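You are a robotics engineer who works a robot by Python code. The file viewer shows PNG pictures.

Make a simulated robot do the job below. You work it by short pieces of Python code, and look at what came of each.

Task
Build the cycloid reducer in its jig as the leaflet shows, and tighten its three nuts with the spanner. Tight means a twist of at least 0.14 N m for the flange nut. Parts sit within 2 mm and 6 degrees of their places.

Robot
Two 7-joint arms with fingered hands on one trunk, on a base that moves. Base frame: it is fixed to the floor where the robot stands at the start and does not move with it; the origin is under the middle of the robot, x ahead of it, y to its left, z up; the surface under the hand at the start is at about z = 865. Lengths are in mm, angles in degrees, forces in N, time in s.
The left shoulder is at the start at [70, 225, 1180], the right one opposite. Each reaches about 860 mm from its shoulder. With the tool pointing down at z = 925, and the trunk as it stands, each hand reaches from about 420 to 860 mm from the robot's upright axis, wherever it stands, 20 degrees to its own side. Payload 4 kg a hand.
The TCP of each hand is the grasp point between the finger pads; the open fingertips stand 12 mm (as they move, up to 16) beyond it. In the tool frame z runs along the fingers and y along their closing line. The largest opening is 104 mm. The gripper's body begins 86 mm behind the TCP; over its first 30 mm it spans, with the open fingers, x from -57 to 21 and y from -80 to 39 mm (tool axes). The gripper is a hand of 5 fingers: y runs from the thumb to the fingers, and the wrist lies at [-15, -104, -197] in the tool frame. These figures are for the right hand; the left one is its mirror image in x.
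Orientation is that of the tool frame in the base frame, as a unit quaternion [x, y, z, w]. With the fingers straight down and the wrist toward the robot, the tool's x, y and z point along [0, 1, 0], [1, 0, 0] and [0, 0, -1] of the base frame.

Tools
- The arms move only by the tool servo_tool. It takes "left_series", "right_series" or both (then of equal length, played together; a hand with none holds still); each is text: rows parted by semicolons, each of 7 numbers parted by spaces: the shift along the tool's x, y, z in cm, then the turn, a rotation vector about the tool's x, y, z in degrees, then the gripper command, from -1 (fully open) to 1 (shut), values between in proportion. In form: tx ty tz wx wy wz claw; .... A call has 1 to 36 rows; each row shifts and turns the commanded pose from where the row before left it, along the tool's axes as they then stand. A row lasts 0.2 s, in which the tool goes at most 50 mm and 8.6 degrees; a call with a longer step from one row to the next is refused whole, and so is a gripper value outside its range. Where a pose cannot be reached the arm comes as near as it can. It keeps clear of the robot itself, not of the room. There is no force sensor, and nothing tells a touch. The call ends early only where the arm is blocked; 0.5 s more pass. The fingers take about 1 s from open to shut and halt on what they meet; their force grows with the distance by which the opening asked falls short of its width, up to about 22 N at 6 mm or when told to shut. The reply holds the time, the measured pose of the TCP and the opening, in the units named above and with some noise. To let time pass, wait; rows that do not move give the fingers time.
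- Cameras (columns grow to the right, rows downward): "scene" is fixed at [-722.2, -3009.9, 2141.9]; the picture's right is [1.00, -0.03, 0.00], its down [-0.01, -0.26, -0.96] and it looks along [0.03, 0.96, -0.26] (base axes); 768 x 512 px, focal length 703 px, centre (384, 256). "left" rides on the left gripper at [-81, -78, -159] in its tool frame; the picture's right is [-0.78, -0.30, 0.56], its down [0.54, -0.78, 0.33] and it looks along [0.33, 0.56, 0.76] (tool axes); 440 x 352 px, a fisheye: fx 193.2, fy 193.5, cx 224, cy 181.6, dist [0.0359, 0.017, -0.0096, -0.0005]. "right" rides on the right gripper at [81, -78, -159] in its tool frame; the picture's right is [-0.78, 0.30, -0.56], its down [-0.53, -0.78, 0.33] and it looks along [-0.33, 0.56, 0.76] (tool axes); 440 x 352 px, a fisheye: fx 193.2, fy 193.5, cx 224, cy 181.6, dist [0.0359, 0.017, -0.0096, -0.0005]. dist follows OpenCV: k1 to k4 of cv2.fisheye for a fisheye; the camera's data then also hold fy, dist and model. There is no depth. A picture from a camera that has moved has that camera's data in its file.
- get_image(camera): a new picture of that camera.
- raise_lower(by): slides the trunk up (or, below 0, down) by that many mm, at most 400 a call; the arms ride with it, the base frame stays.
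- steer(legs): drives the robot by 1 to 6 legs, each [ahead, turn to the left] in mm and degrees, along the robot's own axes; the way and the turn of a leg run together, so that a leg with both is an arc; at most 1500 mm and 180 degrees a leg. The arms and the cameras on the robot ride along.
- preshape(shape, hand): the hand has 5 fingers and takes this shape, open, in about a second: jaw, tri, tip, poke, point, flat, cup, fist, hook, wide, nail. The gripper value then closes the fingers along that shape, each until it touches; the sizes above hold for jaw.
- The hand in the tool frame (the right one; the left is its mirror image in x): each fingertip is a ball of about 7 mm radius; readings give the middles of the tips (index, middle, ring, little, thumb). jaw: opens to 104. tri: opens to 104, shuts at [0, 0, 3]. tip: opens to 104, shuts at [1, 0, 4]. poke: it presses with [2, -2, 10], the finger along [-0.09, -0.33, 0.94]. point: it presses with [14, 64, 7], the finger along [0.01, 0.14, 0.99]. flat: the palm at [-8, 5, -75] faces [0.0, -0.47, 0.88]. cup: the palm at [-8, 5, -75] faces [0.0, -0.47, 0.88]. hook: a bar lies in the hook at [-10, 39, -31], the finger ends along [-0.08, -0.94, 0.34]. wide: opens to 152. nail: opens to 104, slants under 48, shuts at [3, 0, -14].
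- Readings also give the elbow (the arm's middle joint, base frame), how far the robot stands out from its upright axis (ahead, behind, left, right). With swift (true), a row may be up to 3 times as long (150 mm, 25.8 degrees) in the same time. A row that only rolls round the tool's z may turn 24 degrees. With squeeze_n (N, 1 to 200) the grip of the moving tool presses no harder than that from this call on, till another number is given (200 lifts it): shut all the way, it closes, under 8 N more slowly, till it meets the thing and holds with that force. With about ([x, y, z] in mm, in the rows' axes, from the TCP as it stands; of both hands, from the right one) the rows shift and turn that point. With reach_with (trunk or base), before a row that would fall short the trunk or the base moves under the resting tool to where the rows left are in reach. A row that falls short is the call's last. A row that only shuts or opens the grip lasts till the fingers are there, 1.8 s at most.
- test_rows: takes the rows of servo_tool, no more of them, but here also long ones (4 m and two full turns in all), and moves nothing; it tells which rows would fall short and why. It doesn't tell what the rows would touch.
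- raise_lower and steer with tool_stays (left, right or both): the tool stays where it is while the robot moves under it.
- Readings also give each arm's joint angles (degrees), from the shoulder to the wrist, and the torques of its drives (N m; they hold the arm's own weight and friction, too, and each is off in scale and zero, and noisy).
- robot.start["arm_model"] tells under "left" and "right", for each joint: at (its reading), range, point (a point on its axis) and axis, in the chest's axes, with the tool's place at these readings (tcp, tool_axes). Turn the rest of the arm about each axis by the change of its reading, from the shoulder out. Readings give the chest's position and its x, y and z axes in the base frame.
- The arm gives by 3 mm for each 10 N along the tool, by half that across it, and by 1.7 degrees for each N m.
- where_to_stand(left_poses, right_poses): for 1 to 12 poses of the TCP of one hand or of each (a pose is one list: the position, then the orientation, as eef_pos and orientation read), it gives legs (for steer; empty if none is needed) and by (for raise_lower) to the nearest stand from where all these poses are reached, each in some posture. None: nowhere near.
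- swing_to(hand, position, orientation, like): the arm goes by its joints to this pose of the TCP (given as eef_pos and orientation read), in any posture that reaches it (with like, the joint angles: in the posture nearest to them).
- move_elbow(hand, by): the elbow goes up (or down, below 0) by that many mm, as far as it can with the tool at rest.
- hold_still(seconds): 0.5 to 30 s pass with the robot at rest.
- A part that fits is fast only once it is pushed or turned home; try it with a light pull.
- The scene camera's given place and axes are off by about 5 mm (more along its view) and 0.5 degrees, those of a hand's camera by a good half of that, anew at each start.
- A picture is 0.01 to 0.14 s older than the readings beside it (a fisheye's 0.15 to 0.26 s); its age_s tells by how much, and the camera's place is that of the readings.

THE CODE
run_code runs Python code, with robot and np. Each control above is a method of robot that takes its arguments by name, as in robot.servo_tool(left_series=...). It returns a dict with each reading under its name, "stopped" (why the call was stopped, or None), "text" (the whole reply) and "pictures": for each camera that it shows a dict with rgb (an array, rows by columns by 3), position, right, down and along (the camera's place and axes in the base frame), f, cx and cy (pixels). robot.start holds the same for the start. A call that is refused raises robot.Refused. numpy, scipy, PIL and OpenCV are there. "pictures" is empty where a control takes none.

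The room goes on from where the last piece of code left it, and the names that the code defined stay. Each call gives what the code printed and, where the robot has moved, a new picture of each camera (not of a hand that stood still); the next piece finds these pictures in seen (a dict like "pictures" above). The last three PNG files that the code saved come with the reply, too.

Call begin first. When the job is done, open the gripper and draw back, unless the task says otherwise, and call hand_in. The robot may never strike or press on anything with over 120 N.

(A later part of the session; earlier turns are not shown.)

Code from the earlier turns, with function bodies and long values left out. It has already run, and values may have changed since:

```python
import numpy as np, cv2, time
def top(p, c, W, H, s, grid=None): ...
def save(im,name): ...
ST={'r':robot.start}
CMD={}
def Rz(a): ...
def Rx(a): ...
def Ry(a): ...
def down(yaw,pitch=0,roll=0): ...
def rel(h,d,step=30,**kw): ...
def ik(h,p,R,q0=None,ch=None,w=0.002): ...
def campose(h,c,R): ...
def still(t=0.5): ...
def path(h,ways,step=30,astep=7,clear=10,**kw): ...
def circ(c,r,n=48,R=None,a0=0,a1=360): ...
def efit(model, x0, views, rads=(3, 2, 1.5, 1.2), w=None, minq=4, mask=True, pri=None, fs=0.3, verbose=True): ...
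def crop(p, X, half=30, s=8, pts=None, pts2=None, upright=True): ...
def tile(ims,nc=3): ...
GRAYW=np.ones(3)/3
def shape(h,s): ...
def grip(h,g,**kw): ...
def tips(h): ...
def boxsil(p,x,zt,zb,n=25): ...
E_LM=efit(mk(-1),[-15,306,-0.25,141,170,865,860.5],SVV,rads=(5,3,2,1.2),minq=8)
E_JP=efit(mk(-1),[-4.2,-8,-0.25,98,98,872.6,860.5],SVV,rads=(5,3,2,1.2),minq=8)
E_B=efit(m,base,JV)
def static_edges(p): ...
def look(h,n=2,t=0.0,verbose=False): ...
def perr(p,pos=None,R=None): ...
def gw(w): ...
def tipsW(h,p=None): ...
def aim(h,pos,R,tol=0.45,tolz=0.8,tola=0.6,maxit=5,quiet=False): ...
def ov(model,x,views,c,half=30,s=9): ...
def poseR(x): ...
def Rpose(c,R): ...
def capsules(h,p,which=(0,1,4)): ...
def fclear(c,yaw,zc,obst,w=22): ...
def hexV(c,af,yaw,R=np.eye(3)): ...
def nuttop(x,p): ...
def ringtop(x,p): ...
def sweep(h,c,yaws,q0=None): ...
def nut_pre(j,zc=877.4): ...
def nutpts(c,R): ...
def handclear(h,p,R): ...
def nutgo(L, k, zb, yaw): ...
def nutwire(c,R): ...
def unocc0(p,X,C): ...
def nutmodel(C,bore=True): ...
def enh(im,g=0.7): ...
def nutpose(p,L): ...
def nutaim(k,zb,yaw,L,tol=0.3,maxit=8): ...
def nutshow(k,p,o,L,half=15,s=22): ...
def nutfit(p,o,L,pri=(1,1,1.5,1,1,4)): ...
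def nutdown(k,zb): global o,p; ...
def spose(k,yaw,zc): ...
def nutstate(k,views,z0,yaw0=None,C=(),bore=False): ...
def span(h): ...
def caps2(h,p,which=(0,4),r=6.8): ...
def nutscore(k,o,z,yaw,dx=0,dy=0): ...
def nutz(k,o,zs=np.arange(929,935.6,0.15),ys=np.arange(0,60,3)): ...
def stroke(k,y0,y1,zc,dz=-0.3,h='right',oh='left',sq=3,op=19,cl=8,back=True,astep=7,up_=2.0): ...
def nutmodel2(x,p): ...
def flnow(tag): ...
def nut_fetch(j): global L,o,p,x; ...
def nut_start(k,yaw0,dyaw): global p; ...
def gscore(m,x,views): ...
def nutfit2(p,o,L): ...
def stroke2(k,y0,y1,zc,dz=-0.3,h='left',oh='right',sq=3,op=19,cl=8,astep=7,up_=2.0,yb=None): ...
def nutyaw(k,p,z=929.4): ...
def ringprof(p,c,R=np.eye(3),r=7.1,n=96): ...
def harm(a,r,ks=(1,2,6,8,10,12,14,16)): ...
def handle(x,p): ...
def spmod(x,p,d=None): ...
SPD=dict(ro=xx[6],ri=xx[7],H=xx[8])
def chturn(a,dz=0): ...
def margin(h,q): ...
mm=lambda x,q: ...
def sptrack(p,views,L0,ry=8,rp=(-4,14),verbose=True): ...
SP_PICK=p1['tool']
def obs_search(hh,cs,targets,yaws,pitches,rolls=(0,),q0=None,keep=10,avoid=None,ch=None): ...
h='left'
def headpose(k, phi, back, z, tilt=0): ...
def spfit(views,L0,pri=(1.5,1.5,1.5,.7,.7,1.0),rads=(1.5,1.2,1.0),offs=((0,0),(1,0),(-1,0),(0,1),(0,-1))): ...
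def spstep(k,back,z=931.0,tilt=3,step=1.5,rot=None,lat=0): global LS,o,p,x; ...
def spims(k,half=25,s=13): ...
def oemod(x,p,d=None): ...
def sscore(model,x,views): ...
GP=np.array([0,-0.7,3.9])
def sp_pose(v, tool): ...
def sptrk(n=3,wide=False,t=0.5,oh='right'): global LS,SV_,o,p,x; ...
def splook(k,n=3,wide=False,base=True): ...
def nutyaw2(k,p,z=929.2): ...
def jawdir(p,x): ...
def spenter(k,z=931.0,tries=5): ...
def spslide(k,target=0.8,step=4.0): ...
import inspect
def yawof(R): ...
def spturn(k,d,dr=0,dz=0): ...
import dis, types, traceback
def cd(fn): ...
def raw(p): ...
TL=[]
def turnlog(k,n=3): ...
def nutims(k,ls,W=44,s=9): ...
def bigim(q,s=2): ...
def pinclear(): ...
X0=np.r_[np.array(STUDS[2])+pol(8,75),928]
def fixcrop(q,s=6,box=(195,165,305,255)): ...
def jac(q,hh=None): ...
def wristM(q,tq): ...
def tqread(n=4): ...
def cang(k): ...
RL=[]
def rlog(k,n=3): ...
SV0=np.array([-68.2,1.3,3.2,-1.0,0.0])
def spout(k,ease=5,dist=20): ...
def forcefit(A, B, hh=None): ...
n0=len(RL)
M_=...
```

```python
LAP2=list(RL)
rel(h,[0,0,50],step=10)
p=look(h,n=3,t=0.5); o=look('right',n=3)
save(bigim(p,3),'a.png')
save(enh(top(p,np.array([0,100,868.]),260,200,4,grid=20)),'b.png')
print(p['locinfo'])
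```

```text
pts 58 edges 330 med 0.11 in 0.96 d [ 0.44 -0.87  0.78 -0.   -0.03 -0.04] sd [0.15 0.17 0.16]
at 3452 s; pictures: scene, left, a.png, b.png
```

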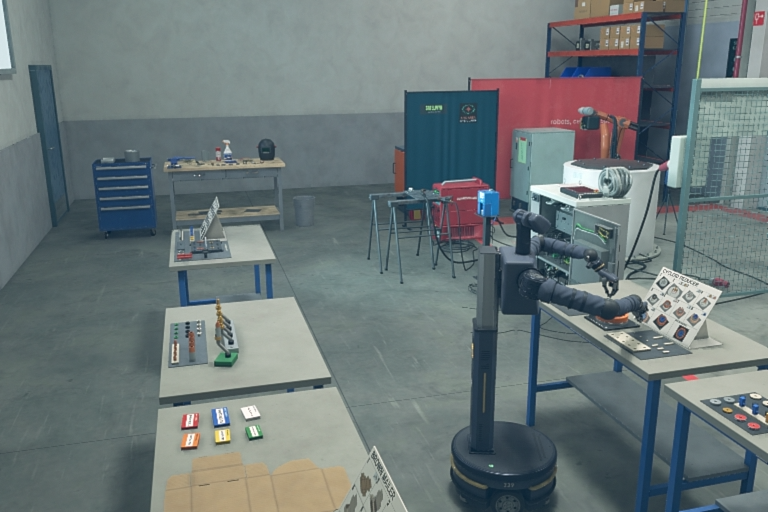

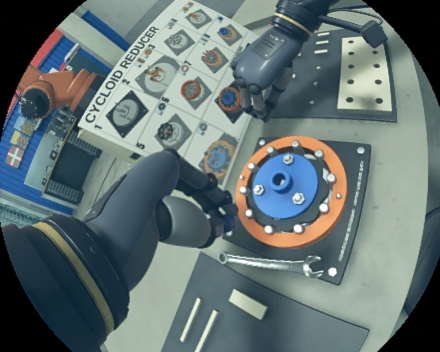

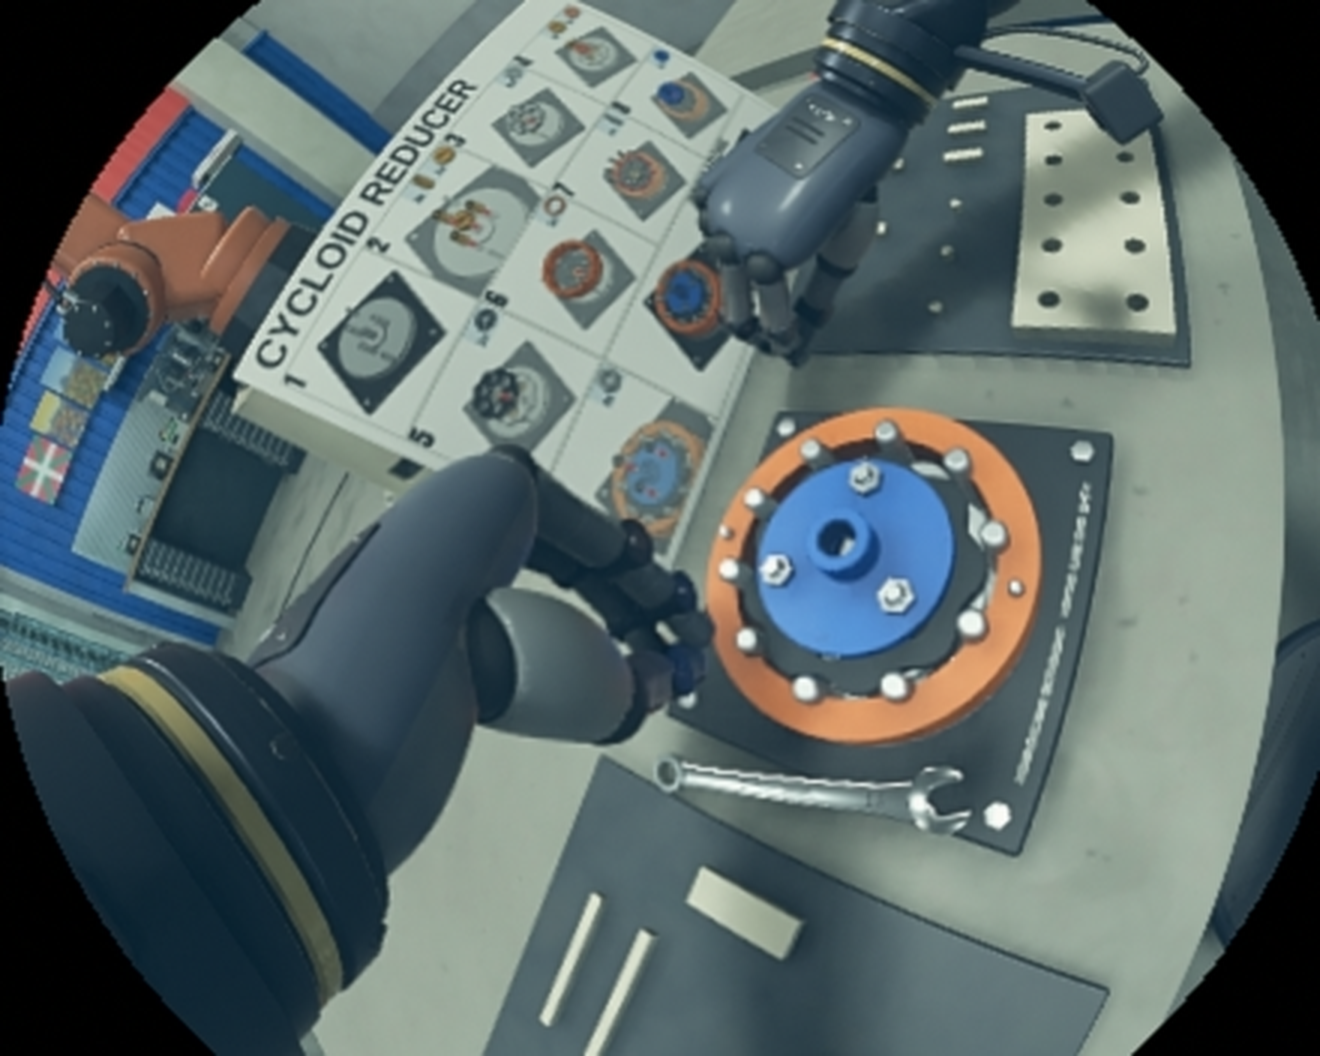

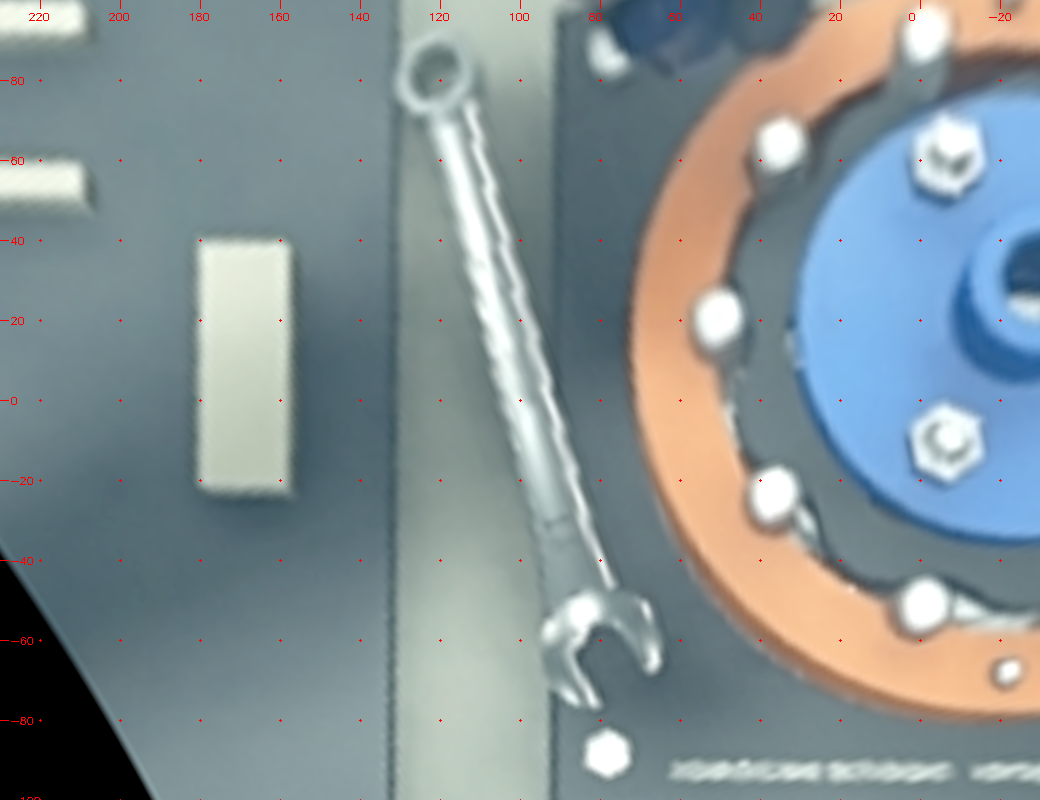

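```python
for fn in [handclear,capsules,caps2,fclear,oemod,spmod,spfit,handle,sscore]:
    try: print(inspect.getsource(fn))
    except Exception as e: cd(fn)
print(GP, SP_PICK)
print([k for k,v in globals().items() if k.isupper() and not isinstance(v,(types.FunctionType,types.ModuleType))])
```

```text
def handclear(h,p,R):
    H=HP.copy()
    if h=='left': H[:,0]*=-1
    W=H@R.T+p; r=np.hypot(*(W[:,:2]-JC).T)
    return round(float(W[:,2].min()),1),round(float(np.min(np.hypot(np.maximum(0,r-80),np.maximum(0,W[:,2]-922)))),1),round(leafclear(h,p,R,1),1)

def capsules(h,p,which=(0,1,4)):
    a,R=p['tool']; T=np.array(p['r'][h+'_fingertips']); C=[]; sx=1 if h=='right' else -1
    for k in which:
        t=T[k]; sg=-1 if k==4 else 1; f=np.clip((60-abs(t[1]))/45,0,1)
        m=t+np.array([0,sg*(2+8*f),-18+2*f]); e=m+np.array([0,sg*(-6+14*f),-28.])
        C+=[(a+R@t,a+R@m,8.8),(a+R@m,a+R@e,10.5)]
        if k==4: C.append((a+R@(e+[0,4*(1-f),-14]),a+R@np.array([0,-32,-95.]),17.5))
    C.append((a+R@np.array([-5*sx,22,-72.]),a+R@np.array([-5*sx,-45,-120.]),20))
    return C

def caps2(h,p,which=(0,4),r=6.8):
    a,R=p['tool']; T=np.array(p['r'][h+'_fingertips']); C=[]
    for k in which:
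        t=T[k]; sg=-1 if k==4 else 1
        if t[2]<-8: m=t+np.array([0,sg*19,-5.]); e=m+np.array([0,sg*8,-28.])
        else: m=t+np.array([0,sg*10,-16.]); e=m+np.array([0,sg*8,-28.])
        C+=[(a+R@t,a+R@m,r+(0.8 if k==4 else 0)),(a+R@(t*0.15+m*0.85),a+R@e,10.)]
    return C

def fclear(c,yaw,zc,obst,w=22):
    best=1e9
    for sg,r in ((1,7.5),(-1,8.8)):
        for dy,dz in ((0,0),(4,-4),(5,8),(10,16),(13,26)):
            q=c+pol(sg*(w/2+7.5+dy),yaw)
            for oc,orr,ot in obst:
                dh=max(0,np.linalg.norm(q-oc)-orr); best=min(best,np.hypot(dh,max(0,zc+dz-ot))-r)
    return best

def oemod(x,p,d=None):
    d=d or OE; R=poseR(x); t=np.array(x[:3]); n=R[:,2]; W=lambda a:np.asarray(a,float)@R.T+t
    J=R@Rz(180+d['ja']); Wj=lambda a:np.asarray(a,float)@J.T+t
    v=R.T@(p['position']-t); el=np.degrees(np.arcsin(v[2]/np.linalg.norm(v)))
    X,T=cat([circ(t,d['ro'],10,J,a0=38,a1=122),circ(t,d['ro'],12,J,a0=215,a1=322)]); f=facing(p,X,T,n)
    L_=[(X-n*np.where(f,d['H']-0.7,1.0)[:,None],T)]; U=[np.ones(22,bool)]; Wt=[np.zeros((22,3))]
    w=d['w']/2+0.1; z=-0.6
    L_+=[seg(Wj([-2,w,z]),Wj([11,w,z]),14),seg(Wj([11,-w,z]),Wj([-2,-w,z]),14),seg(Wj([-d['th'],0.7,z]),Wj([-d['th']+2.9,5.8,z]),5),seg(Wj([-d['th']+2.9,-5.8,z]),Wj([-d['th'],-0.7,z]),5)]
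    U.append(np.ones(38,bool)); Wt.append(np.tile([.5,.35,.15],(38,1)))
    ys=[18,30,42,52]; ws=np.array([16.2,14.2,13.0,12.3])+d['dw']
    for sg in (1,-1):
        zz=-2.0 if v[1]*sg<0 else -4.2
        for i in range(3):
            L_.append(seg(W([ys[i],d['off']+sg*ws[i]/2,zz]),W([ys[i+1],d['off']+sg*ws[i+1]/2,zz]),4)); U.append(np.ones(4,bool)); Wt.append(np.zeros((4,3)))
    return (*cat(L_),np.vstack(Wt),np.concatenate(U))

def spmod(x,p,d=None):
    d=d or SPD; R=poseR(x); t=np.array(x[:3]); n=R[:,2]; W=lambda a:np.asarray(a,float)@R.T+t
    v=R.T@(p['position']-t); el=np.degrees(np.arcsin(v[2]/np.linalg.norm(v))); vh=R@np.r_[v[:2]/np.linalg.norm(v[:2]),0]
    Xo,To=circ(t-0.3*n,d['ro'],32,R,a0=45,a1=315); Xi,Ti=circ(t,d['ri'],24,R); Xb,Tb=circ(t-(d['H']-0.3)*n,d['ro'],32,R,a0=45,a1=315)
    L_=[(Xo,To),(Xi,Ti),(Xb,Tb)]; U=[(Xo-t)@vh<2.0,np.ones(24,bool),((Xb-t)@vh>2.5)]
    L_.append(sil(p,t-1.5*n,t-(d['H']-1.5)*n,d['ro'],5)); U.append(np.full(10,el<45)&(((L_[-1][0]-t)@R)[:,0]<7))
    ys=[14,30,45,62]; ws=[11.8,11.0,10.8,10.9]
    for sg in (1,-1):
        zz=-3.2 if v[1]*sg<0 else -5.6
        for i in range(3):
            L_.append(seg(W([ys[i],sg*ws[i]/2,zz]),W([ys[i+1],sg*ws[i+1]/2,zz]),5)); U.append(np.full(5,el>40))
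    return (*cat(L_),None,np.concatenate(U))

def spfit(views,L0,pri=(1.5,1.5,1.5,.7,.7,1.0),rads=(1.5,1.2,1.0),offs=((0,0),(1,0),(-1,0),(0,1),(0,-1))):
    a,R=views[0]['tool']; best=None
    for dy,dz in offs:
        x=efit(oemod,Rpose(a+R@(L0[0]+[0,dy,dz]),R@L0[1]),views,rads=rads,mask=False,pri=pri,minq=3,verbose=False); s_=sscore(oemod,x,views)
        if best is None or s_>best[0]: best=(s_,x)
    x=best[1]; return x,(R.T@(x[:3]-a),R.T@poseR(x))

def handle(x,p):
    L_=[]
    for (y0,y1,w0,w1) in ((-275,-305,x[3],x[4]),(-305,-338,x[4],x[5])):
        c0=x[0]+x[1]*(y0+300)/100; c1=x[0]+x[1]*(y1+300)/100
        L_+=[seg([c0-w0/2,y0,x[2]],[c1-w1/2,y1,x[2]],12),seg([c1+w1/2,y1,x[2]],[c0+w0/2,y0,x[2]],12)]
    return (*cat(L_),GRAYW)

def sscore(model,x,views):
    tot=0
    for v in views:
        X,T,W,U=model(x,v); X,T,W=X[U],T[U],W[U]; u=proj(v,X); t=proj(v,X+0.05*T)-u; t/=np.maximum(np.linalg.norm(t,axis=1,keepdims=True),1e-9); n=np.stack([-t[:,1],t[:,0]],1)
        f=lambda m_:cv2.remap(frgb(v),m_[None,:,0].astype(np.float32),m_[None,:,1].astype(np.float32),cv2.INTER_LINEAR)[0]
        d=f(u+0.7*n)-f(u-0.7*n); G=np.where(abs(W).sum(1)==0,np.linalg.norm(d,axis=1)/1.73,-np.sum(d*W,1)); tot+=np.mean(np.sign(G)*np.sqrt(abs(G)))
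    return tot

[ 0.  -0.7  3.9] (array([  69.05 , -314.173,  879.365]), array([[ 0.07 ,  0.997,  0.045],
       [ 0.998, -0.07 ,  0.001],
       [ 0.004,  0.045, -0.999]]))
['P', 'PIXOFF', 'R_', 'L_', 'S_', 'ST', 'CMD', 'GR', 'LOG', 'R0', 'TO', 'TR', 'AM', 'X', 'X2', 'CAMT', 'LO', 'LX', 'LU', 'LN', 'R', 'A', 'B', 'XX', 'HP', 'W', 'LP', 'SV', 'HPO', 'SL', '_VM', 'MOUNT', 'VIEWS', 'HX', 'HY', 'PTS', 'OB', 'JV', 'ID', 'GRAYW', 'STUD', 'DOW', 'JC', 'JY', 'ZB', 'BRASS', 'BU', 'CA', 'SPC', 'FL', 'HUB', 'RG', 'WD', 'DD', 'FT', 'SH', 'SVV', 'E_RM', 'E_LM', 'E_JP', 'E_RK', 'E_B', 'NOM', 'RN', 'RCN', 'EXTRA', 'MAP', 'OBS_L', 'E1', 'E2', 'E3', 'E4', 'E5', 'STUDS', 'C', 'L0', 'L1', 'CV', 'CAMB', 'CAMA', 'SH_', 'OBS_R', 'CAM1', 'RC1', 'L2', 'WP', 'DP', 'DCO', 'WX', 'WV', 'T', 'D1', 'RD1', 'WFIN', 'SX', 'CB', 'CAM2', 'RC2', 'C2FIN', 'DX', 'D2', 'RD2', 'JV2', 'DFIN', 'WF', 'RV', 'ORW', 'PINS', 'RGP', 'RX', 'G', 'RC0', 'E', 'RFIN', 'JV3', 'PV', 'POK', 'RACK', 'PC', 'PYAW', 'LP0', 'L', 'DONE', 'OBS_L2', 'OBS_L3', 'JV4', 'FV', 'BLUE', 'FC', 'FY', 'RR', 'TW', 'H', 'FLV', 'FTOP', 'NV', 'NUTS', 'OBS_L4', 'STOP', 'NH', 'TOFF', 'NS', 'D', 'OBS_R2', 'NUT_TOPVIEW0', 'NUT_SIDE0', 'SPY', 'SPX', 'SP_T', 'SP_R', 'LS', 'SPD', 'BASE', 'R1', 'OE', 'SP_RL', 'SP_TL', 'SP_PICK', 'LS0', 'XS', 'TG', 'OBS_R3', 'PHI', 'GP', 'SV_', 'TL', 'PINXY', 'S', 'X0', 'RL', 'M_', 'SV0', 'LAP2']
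at 3452 s; pictures: none, as the robot has not moved
```

```python
def users(n): return [k for k,v in list(globals().items()) if isinstance(v,types.FunctionType) and any(i.opname=='LOAD_GLOBAL' and i.argval==n for i in dis.get_instructions(v))]
print({n:users(n) for n in ['S','X0','RL','TL','M_','SV0','c','Rc','b','l','PINXY','n0','q_']})
FV_=[p]
for cpos,yw in (([-10,110,1110],-45),([-50,200,1090],-75),([-110,120,1090],-20)):
    pp_,RR_=campose(h,cpos,down(yw)); print(np.round(pp_),handclear(h,pp_,RR_),ik(h,pp_,RR_))
```

```text
{'S': [], 'X0': [], 'RL': ['rlog'], 'TL': ['turnlog'], 'M_': [], 'SV0': [], 'c': [], 'Rc': [], 'b': [], 'l': [], 'PINXY': ['pinclear'], 'n0': [], 'q_': []}
[102. 112. 951.] (940.0, 63.8, 96.6) (array([ 72.1,  64.1, -71.4,  90.6,  83.1, -55.5,  -1.2]), 0.0)
[ 48. 146. 931.] (920.0, 53.5, 130.0) (array([ 58.9,  68.5, -58.2,  89.5, 103.6, -64. , -43.6]), 0.0)
[ -9. 169. 931.] (920.0, 68.8, 192.5) (array([ 64.5,  84.2, -73.4, 122.6,  57. , -55.8,  46.6]), 0.0)
at 3452 s; pictures: none, as the robot has not moved
```

```python
for cpos,yw in (([-10,110,1120],-45),([-50,200,1110],-75),([-110,120,1110],-20)):
    pp_,RR_=campose(h,cpos,down(yw)); path(h,[(pp_,RR_)],step=25); FV_.append(look(h,n=3,t=0.5)); print(FV_[-1]['locinfo'])
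best=None
for z_ in (872,875,878):
  for tl_ in (0,-3):
    x0_=Rpose(np.array([-62,81,z_]),Rz(15.5)@Ry(-tl_))
    xx=efit(oemod,x0_,FV_,rads=(2.5,1.5,1.0),mask=False,pri=(5,5,5,5,5,3),minq=3,verbose=False); s_=sscore(oemod,xx,FV_); print(np.round(xx,1),round(s_,1))
    if best is None or s_>best[0]: best=(s_,xx)
XF=best[1]
save(tile(ov(oemod,XF,FV_,np.array([-35,88,872.]),50,7),2),'a.png')
save(tile([enh(crop(q,np.array([40,108,868.]),60,6)) for q in FV_],2),'b.png')
```

```text
pts 58 edges 296 med 0.12 in 0.96 d [ 0.68 -0.79  1.01 -0.07  0.02  0.01] sd [0.14 0.12 0.13]
pts 52 edges 282 med 0.13 in 0.92 d [-1.83  0.18  0.85  0.01  0.    0.04] sd [0.17 0.14 0.2 ]
pts 42 edges 262 med 0.11 in 0.93 d [-0.07 -0.18  0.85 -0.04  0.   -0.03] sd [0.17 0.17 0.17]
[-63.1  79.3 877.5  -0.7  12.3  13.9] 22.0
[-63.4  79.2 877.8  -0.4  12.4  13.9] 22.3
[-62.3  80.4 880.5 -21.9   7.8  17.1] 22.9
[-62.2  80.5 880.4 -21.5   8.3  17. ] 22.7
[-63.4  79.8 881.6 -18.9   0.7  15.4] 25.3
[-63.5  79.8 881.6 -19.1   0.8  15.4] 25.3
at 3458 s; pictures: scene, left, a.png, b.png
```

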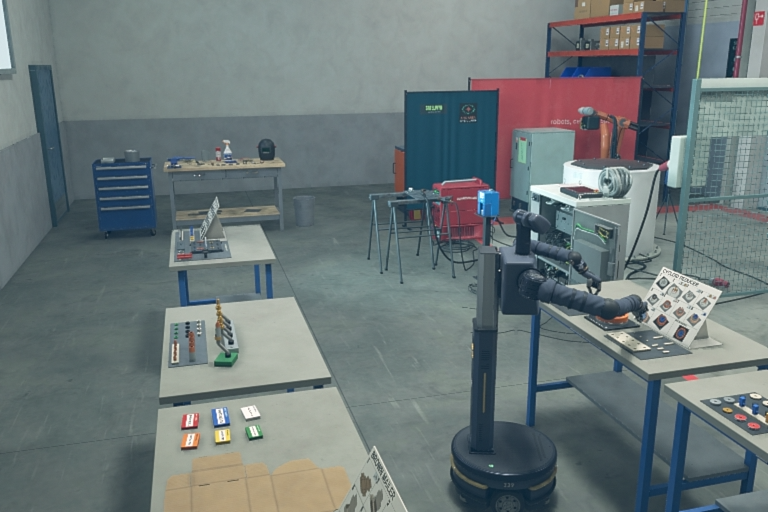

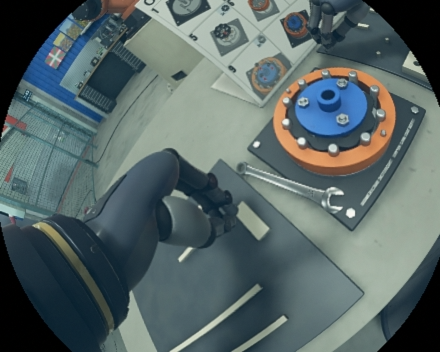

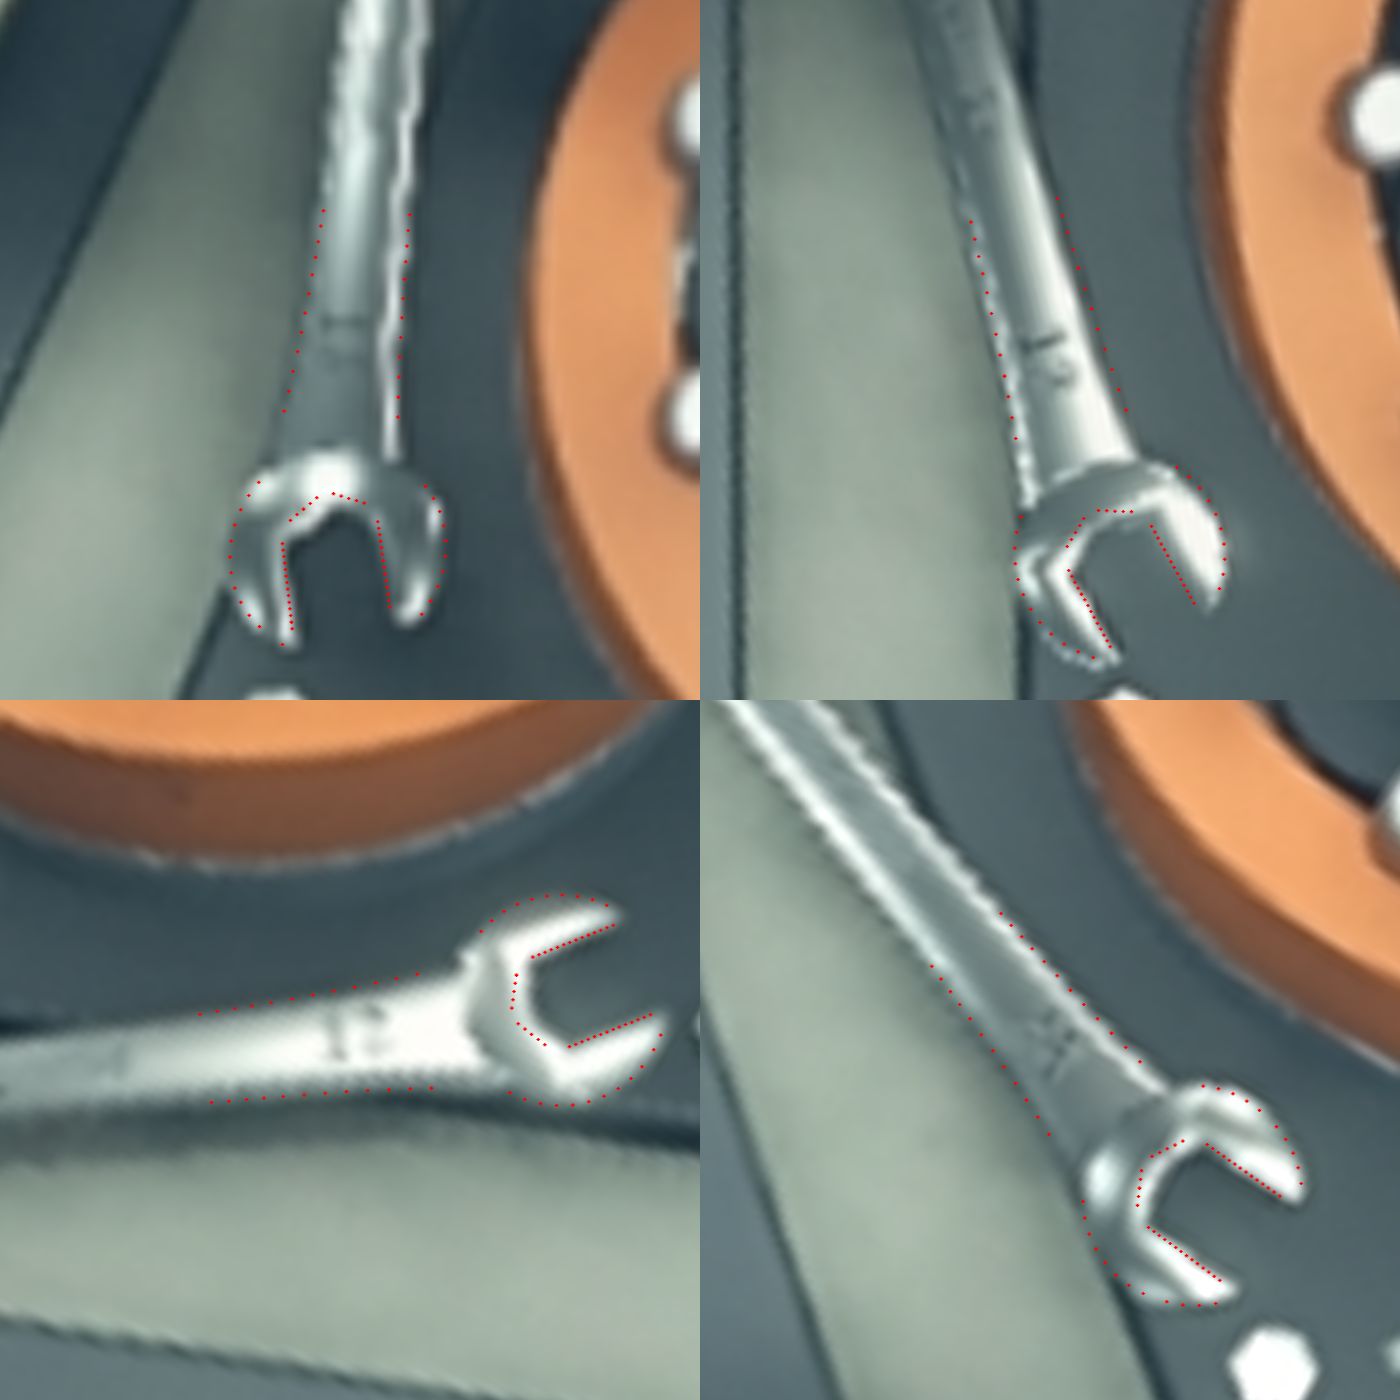

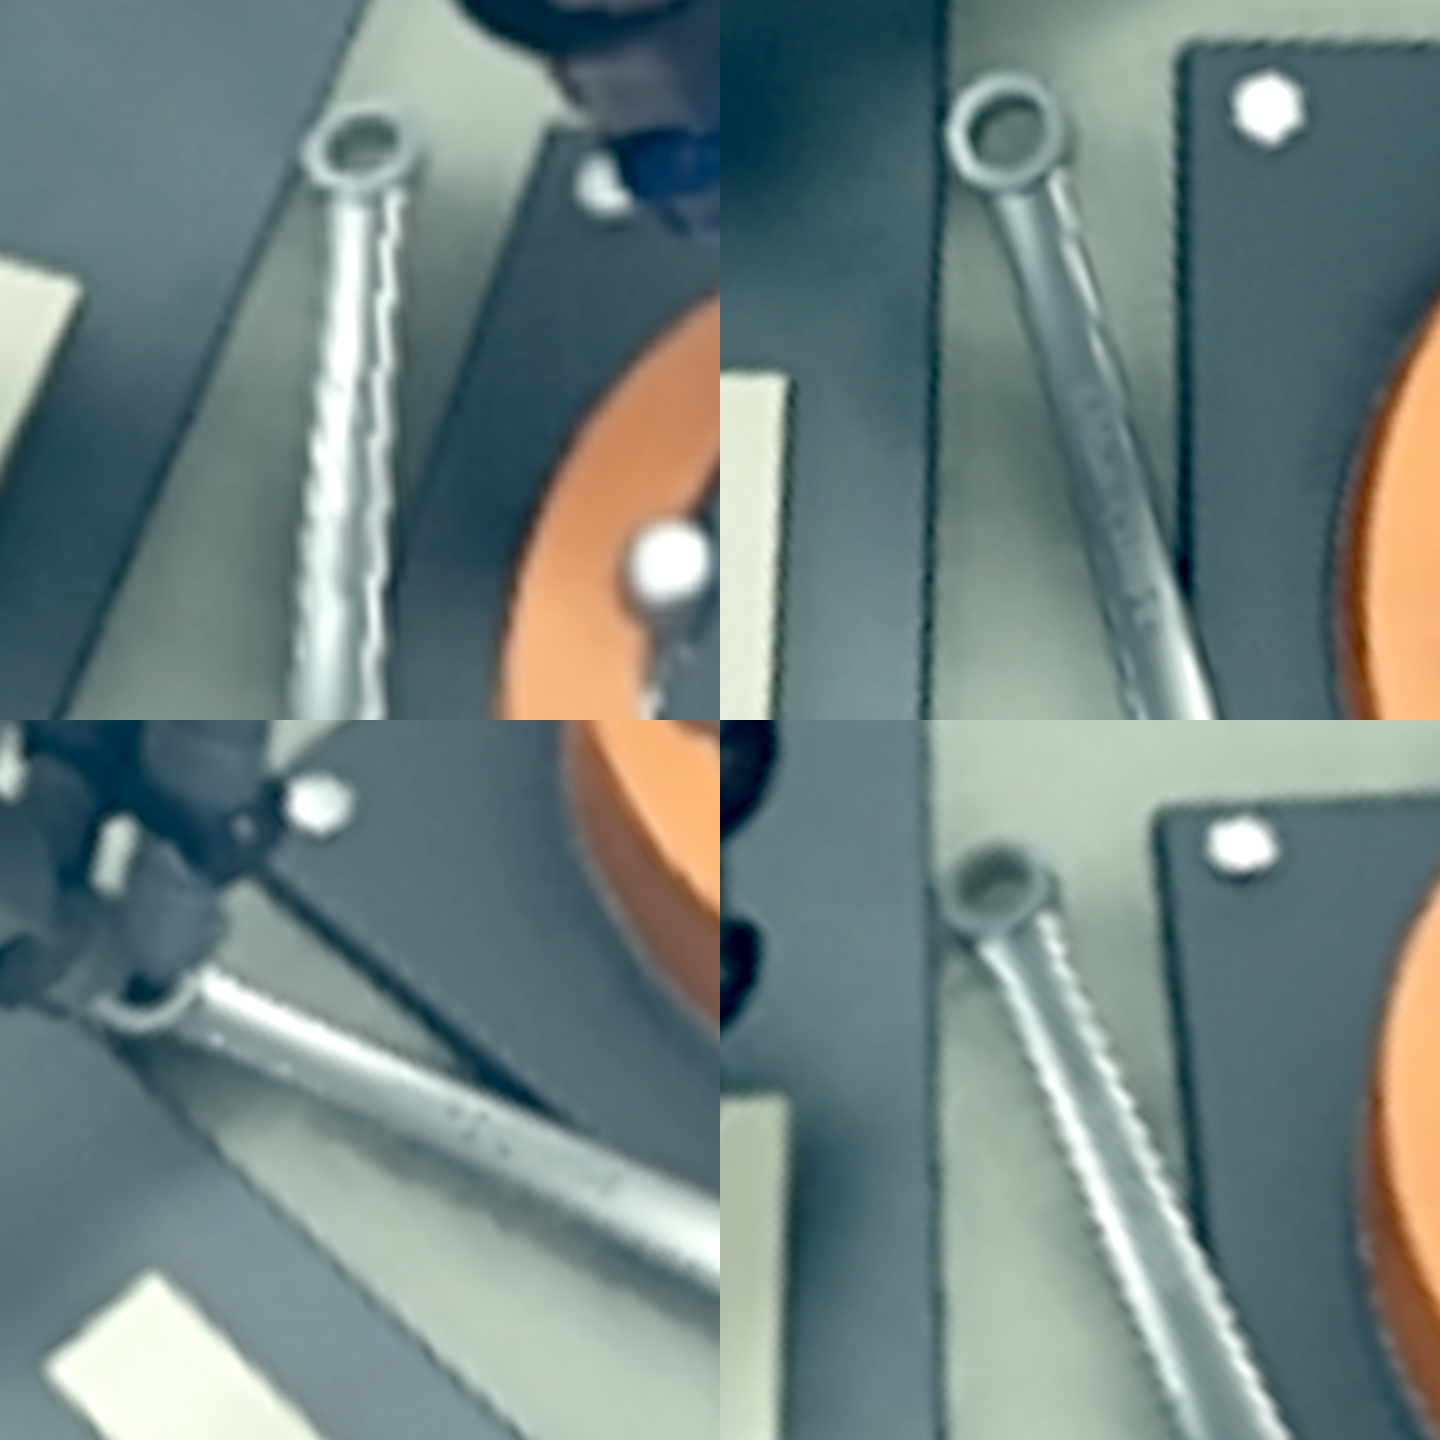

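```python
RF=poseR(XF); print(np.round(RF,3)); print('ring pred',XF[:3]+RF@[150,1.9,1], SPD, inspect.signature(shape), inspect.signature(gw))
vs=[FV_[0],FV_[1],FV_[3]]
def ringm(v,q): return (*circ(np.array(v[:3]),SPD['ri'],24,Rz(15.5)@Ry(6)@Rx(v[3])),None)
xr=Rpose(np.array([82,121,869.]),Rz(15.5)@Ry(6)@Rx(-18)@Rz(180))
xr=efit(spmod,xr,vs,rads=(2.5,1.5,1.0),mask=False,pri=(5,5,5,5,2,2),minq=3,verbose=False); print(np.round(xr,1))
save(tile(ov(spmod,xr,vs,xr[:3],30,9),3),'a.png')
save(enh(top(FV_[1],np.array([130,110,862.]),360,440,2.2,grid=20)),'b.png')
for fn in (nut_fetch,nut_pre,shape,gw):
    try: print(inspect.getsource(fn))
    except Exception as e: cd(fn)
```

```text
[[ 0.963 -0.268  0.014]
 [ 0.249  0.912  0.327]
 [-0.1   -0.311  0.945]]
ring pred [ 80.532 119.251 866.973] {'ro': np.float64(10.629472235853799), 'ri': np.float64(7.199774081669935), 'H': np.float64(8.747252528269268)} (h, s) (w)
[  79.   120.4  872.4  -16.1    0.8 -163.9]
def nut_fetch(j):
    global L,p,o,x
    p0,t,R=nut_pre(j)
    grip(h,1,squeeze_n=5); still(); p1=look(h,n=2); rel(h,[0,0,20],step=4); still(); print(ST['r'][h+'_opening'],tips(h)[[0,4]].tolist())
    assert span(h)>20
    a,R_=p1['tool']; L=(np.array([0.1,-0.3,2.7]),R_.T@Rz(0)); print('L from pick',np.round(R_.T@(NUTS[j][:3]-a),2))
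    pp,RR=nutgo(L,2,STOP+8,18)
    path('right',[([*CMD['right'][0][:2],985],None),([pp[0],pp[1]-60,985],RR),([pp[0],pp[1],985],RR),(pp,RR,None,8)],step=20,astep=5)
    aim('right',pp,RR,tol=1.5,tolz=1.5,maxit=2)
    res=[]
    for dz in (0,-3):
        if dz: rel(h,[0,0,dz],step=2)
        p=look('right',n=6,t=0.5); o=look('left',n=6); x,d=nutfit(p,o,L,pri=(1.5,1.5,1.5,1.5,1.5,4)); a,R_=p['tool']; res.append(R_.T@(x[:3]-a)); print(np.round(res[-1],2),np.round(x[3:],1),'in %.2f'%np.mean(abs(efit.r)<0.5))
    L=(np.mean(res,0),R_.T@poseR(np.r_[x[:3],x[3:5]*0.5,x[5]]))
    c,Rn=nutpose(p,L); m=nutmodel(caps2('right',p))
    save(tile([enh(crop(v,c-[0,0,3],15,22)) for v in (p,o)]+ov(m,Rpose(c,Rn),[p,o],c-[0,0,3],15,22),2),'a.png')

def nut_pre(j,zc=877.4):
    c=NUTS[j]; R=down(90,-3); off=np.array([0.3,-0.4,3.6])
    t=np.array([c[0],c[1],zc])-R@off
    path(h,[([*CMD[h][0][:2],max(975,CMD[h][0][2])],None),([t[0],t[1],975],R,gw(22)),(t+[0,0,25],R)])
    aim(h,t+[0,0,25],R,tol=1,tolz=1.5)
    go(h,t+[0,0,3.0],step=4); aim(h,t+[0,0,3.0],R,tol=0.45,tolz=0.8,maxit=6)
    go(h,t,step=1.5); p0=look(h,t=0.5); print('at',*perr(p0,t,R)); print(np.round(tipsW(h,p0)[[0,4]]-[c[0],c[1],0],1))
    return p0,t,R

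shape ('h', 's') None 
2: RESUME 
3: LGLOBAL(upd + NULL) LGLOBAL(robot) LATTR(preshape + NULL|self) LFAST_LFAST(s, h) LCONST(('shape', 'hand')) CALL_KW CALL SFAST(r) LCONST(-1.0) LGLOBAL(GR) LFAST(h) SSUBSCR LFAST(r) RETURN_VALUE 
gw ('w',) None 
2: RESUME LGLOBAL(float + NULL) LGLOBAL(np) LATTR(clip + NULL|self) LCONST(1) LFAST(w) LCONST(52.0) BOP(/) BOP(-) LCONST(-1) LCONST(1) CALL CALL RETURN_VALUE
at 3458 s; pictures: a.png, b.png
```

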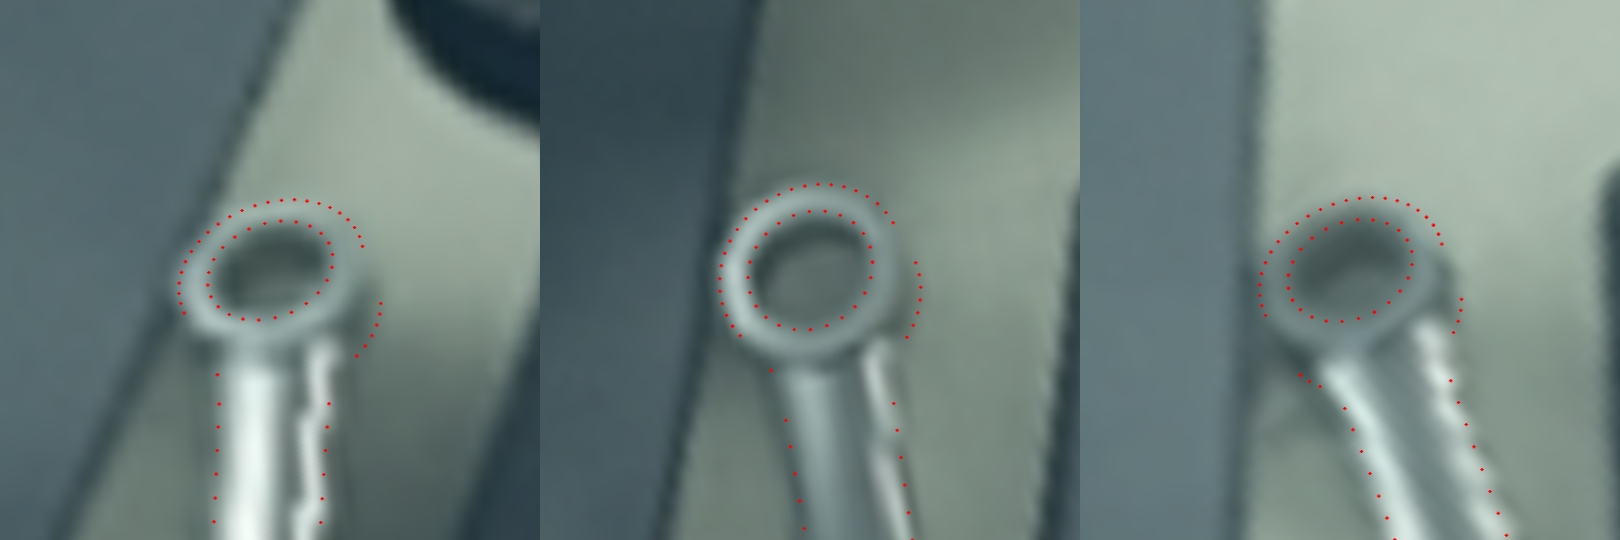

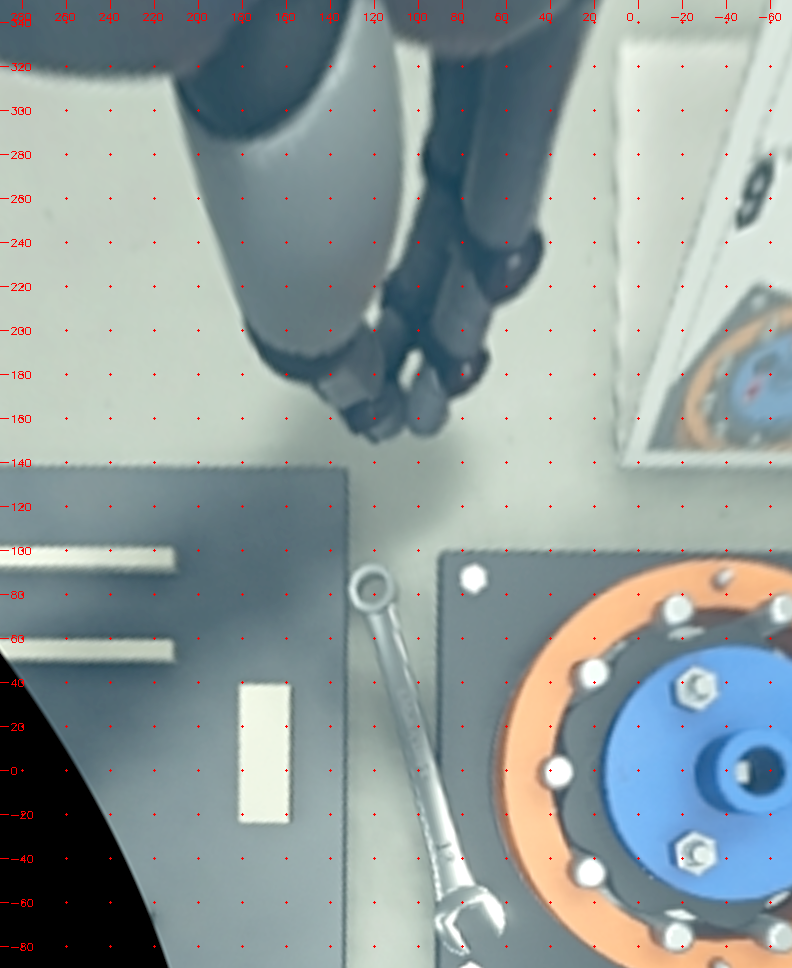

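```python
print(np.round(E_JP,1) if not callable(E_JP) else 0, np.round(E_LM,1), E_B)
cd(static_edges)
```

```text
[ -4.3  -7.9  -0.3  99.9  99.6 870.9 862.4] [-12.5 307.2  -0.3 150.1 174.9 864.1 861.8] [ -4.194  -7.958 886.261  77.57 ]
static_edges ('p',) None 
4: RESUME 
5: BUILD_LIST SFAST(L) BUILD_LIST SFAST(W) 
6: LGLOBAL(E_RM) LCONST(-1) LCONST(0) BUILD_TUPLE LGLOBAL(E_LM) LCONST(-1) LCONST(0) BUILD_TUPLE LGLOBAL(E_JP) LCONST(-1) LCONST(0) BUILD_TUPLE LGLOBAL(E_RK) LCONST(1) LCONST(1) BUILD_TUPLE BUILD_TUPLE GET_ITER FOR_ITER(to L4) UNPACK_SEQUENCE SFAST_SFAST(x, sg) SFAST(same) 
7: LGLOBAL(boxsil + NULL) LFAST_LFAST(p, x) LFAST(x) LCONST(5) BSUBSCR LFAST(same) TO_BOOL POP_JUMP_IF_FALSE(to L2) LFAST(x) LCONST(5) BSUBSCR JUMP_FORWARD(to L3) LFAST(x) LCONST(6) BSUBSCR LCONST(30) CALL UNPACK_SEQUENCE SFAST_SFAST(X, T) LFAST(L) LATTR(append + NULL|self) LFAST_LFAST(X, T) BUILD_TUPLE CALL POP_TOP LFAST(W) LATTR(append + NULL|self) LGLOBAL(np) LATTR(tile + NULL|self) LFAST(sg) LGLOBAL(GRAYW) BOP(*) LGLOBAL(len + NULL) LFAST(X) CALL LCONST(1) BUILD_TUPLE CALL CALL POP_TOP JUMP_BACKWARD(to L1) 
6: END_FOR POP_TOP 
8: LGLOBAL(EXTRA) GET_ITER FOR_ITER(to L6) SFAST(f) 
9: LFAST(f) PUSH_NULL LFAST(p) CALL UNPACK_SEQUENCE SFAST_SFAST(X, T) SFAST_LFAST(w, L) LATTR(append + NULL|self) LFAST_LFAST(X, T) BUILD_TUPLE CALL POP_TOP LFAST(W) LATTR(append + NULL|self) LGLOBAL(np) LATTR(broadcast_to + NULL|self) LFAST(w) LGLOBAL(len + NULL) LFAST(X) CALL LCONST(3) BUILD_TUPLE CALL CALL POP_TOP JUMP_BACKWARD(to L5) 
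8: END_FOR POP_TOP 
10: LGLOBAL(cat + NULL) LFAST(L) CALL UNPACK_SEQUENCE SFAST_SFAST(X, T) LGLOBAL(np) LATTR(vstack + NULL|self) LFAST(W) CALL SFAST(W) LGLOBAL(near + NULL) LFAST_LFAST(p, X) LCONST(450) CALL SFAST_LFAST(k, X) LFAST(k) BSUBSCR LFAST_LFAST(T, k) BSUBSCR LFAST_LFAST(W, k) BSUBSCR BUILD_TUPLE RETURN_VALUE
at 3458 s; pictures: none, as the robot has not moved
```

```python
def blk(v,q): return (*boxsil(q,v,v[5],v[5],12),GRAYW)
vb=efit(blk,[8.5,168,-0.3,31,11,873.3],FV_,rads=(2.5,1.5,1.0),mask=False,pri=(5,5,1,5,5,4),verbose=False); print(np.round(vb,1))
HM=XF[:3]+RF@[0,1.9,-3]; RM_=xr[:3]+poseR(xr)@[0,0,-4.4]; ax_=(RM_-HM)/np.linalg.norm(RM_-HM); print(HM,RM_,np.linalg.norm(RM_-HM),np.degrees(np.arctan2(ax_[1],ax_[0])))
PP=HM+ax_*117; print('pinch',PP)
save(tile([crop(q,PP,30,9,pts=np.array([HM+ax_*s_+RF@[0,sg*5.5,0] for s_ in range(90,135,5) for sg in (1,-1)])) for q in FV_],2),'a.png')
Rp=down(-74.5,0)
path(h,[([*CMD[h][0][:2],965],None),([PP[0],PP[1],965],Rp)],step=25)
shape(h,'tip'); grip(h,gw(16),squeeze_n=6); still(); print(tips(h), ST['r'][h+'_opening'])
```

```text
[  6.6 167.1  -0.3  30.   10.9 873.2]
[-64.006  80.544 878.223] [ 78.914 119.223 868.151] 148.40370482383307 15.143409923238401
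pinch [ 48.67  111.038 870.282]
[[ -1.2  15.4   3.6]
 [  9.   -4.1 -46.9]
 [ 24.3  -6.7 -55.1]
 [ 36.6  -8.5 -62.3]
 [  0.4 -15.4   2.8]] 14.0
at 3464 s; pictures: scene, left, a.png
```

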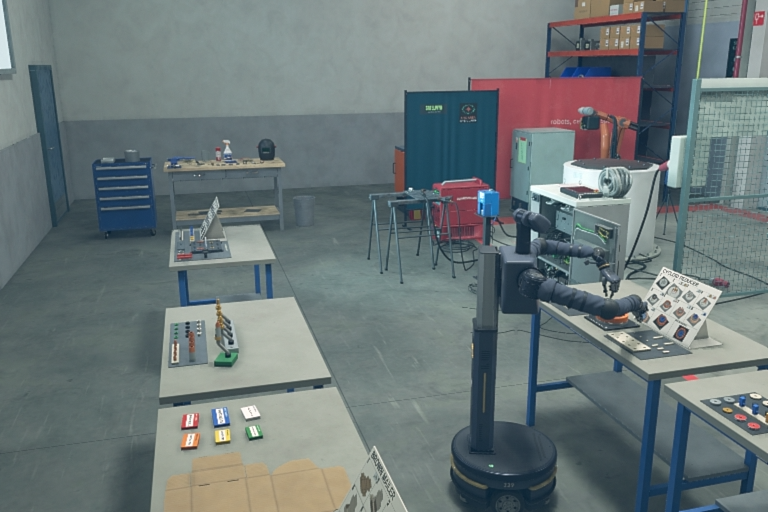

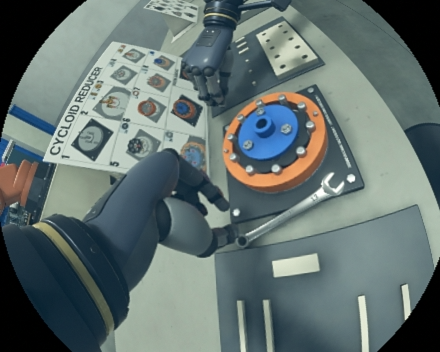

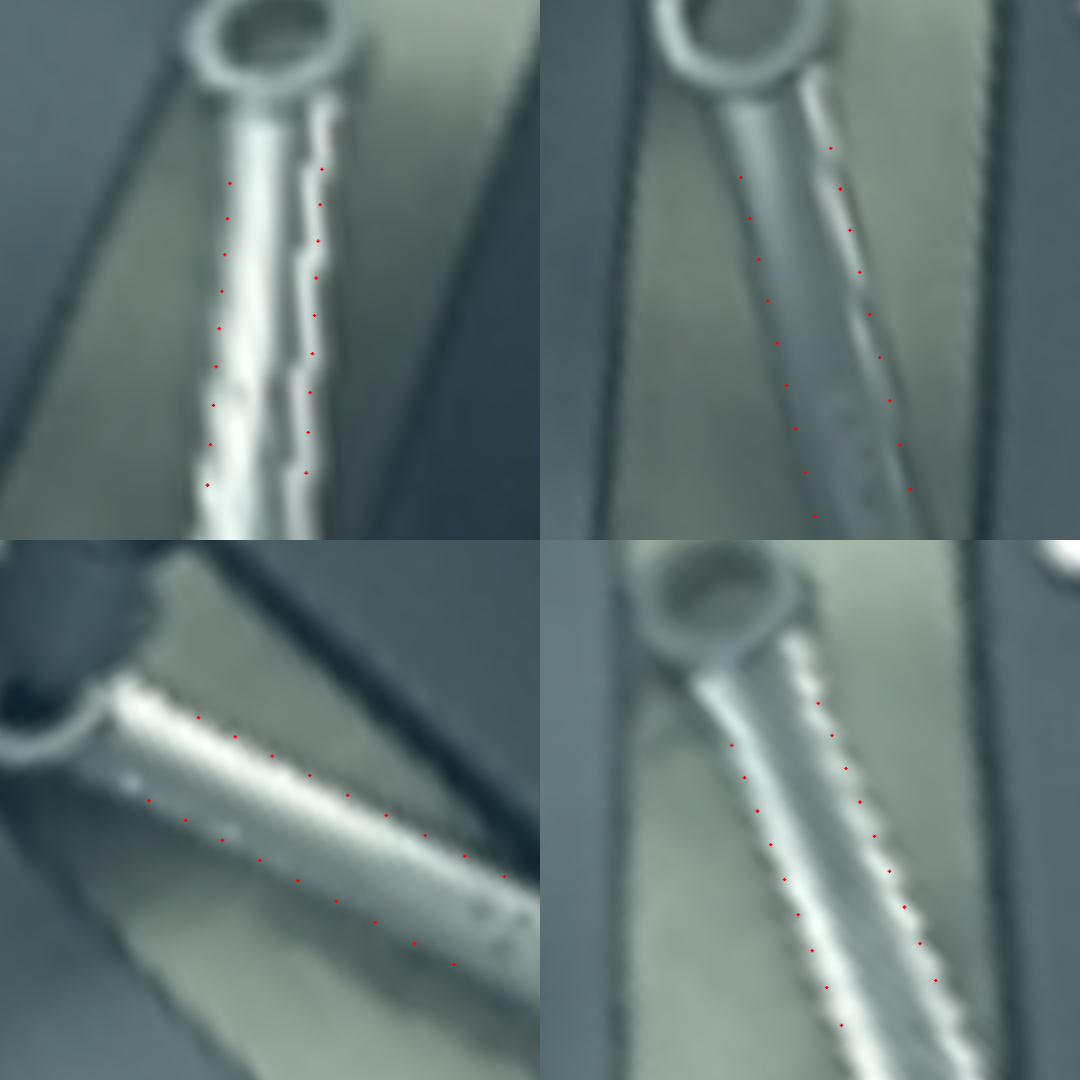

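```python
PP=HM+ax_*122
grip(h,gw(14)); still(); T_=tips(h)[[0,4]]; print(T_)
for pt_ in (5.5,-5.5):
    R_t=down(-74.8,pt_); W_=T_@R_t.T; print(pt_,np.round(W_-W_.mean(0),1))
    if W_[0,2]>W_[1,2]: Rp=R_t
tgt=np.array([PP[0],PP[1],870.6])-Rp@T_.mean(0); print(tgt, tgt+T_@Rp.T, handclear(h,tgt,Rp))
path(h,[(tgt+[0,0,40],Rp),(tgt+[0,0,14],Rp,None,6)],step=15)
aim(h,tgt+[0,0,14],Rp,tol=0.45,tolz=0.8,maxit=6)
p=look(h,n=3,t=0.5); print(np.round(tipsW(h,p)[[0,4]],1), perr(p,tgt+[0,0,14],Rp))
save(enh(crop(p,PP,40,12,pts=tipsW(h,p)[[0,4]])),'a.png')
```

```text
[[ -1.3  14.6   4. ]
 [ -0.7 -14.4   3.4]]
5.5 [[  3.5 -14.   -1.7]
 [ -3.5  14.    1.7]]
-5.5 [[  3.5 -14.    1.1]
 [ -3.5  14.   -1.1]]
[ 54.332 113.042 874.273] [[ 56.988  98.307 871.691]
 [ 49.983 126.376 869.509]] (863.6, 11.0, 90.2)
aim left 1 [-0.33 -0.02  0.61] [-0.04 -0.22  0.33]
[[ 56.7  98.3 886.3]
 [ 49.6 126.4 884.1]] (array([-0.343,  0.023,  0.613]), array([-0.033, -0.217,  0.33 ]))
at 3469 s; pictures: scene, left, a.png
```

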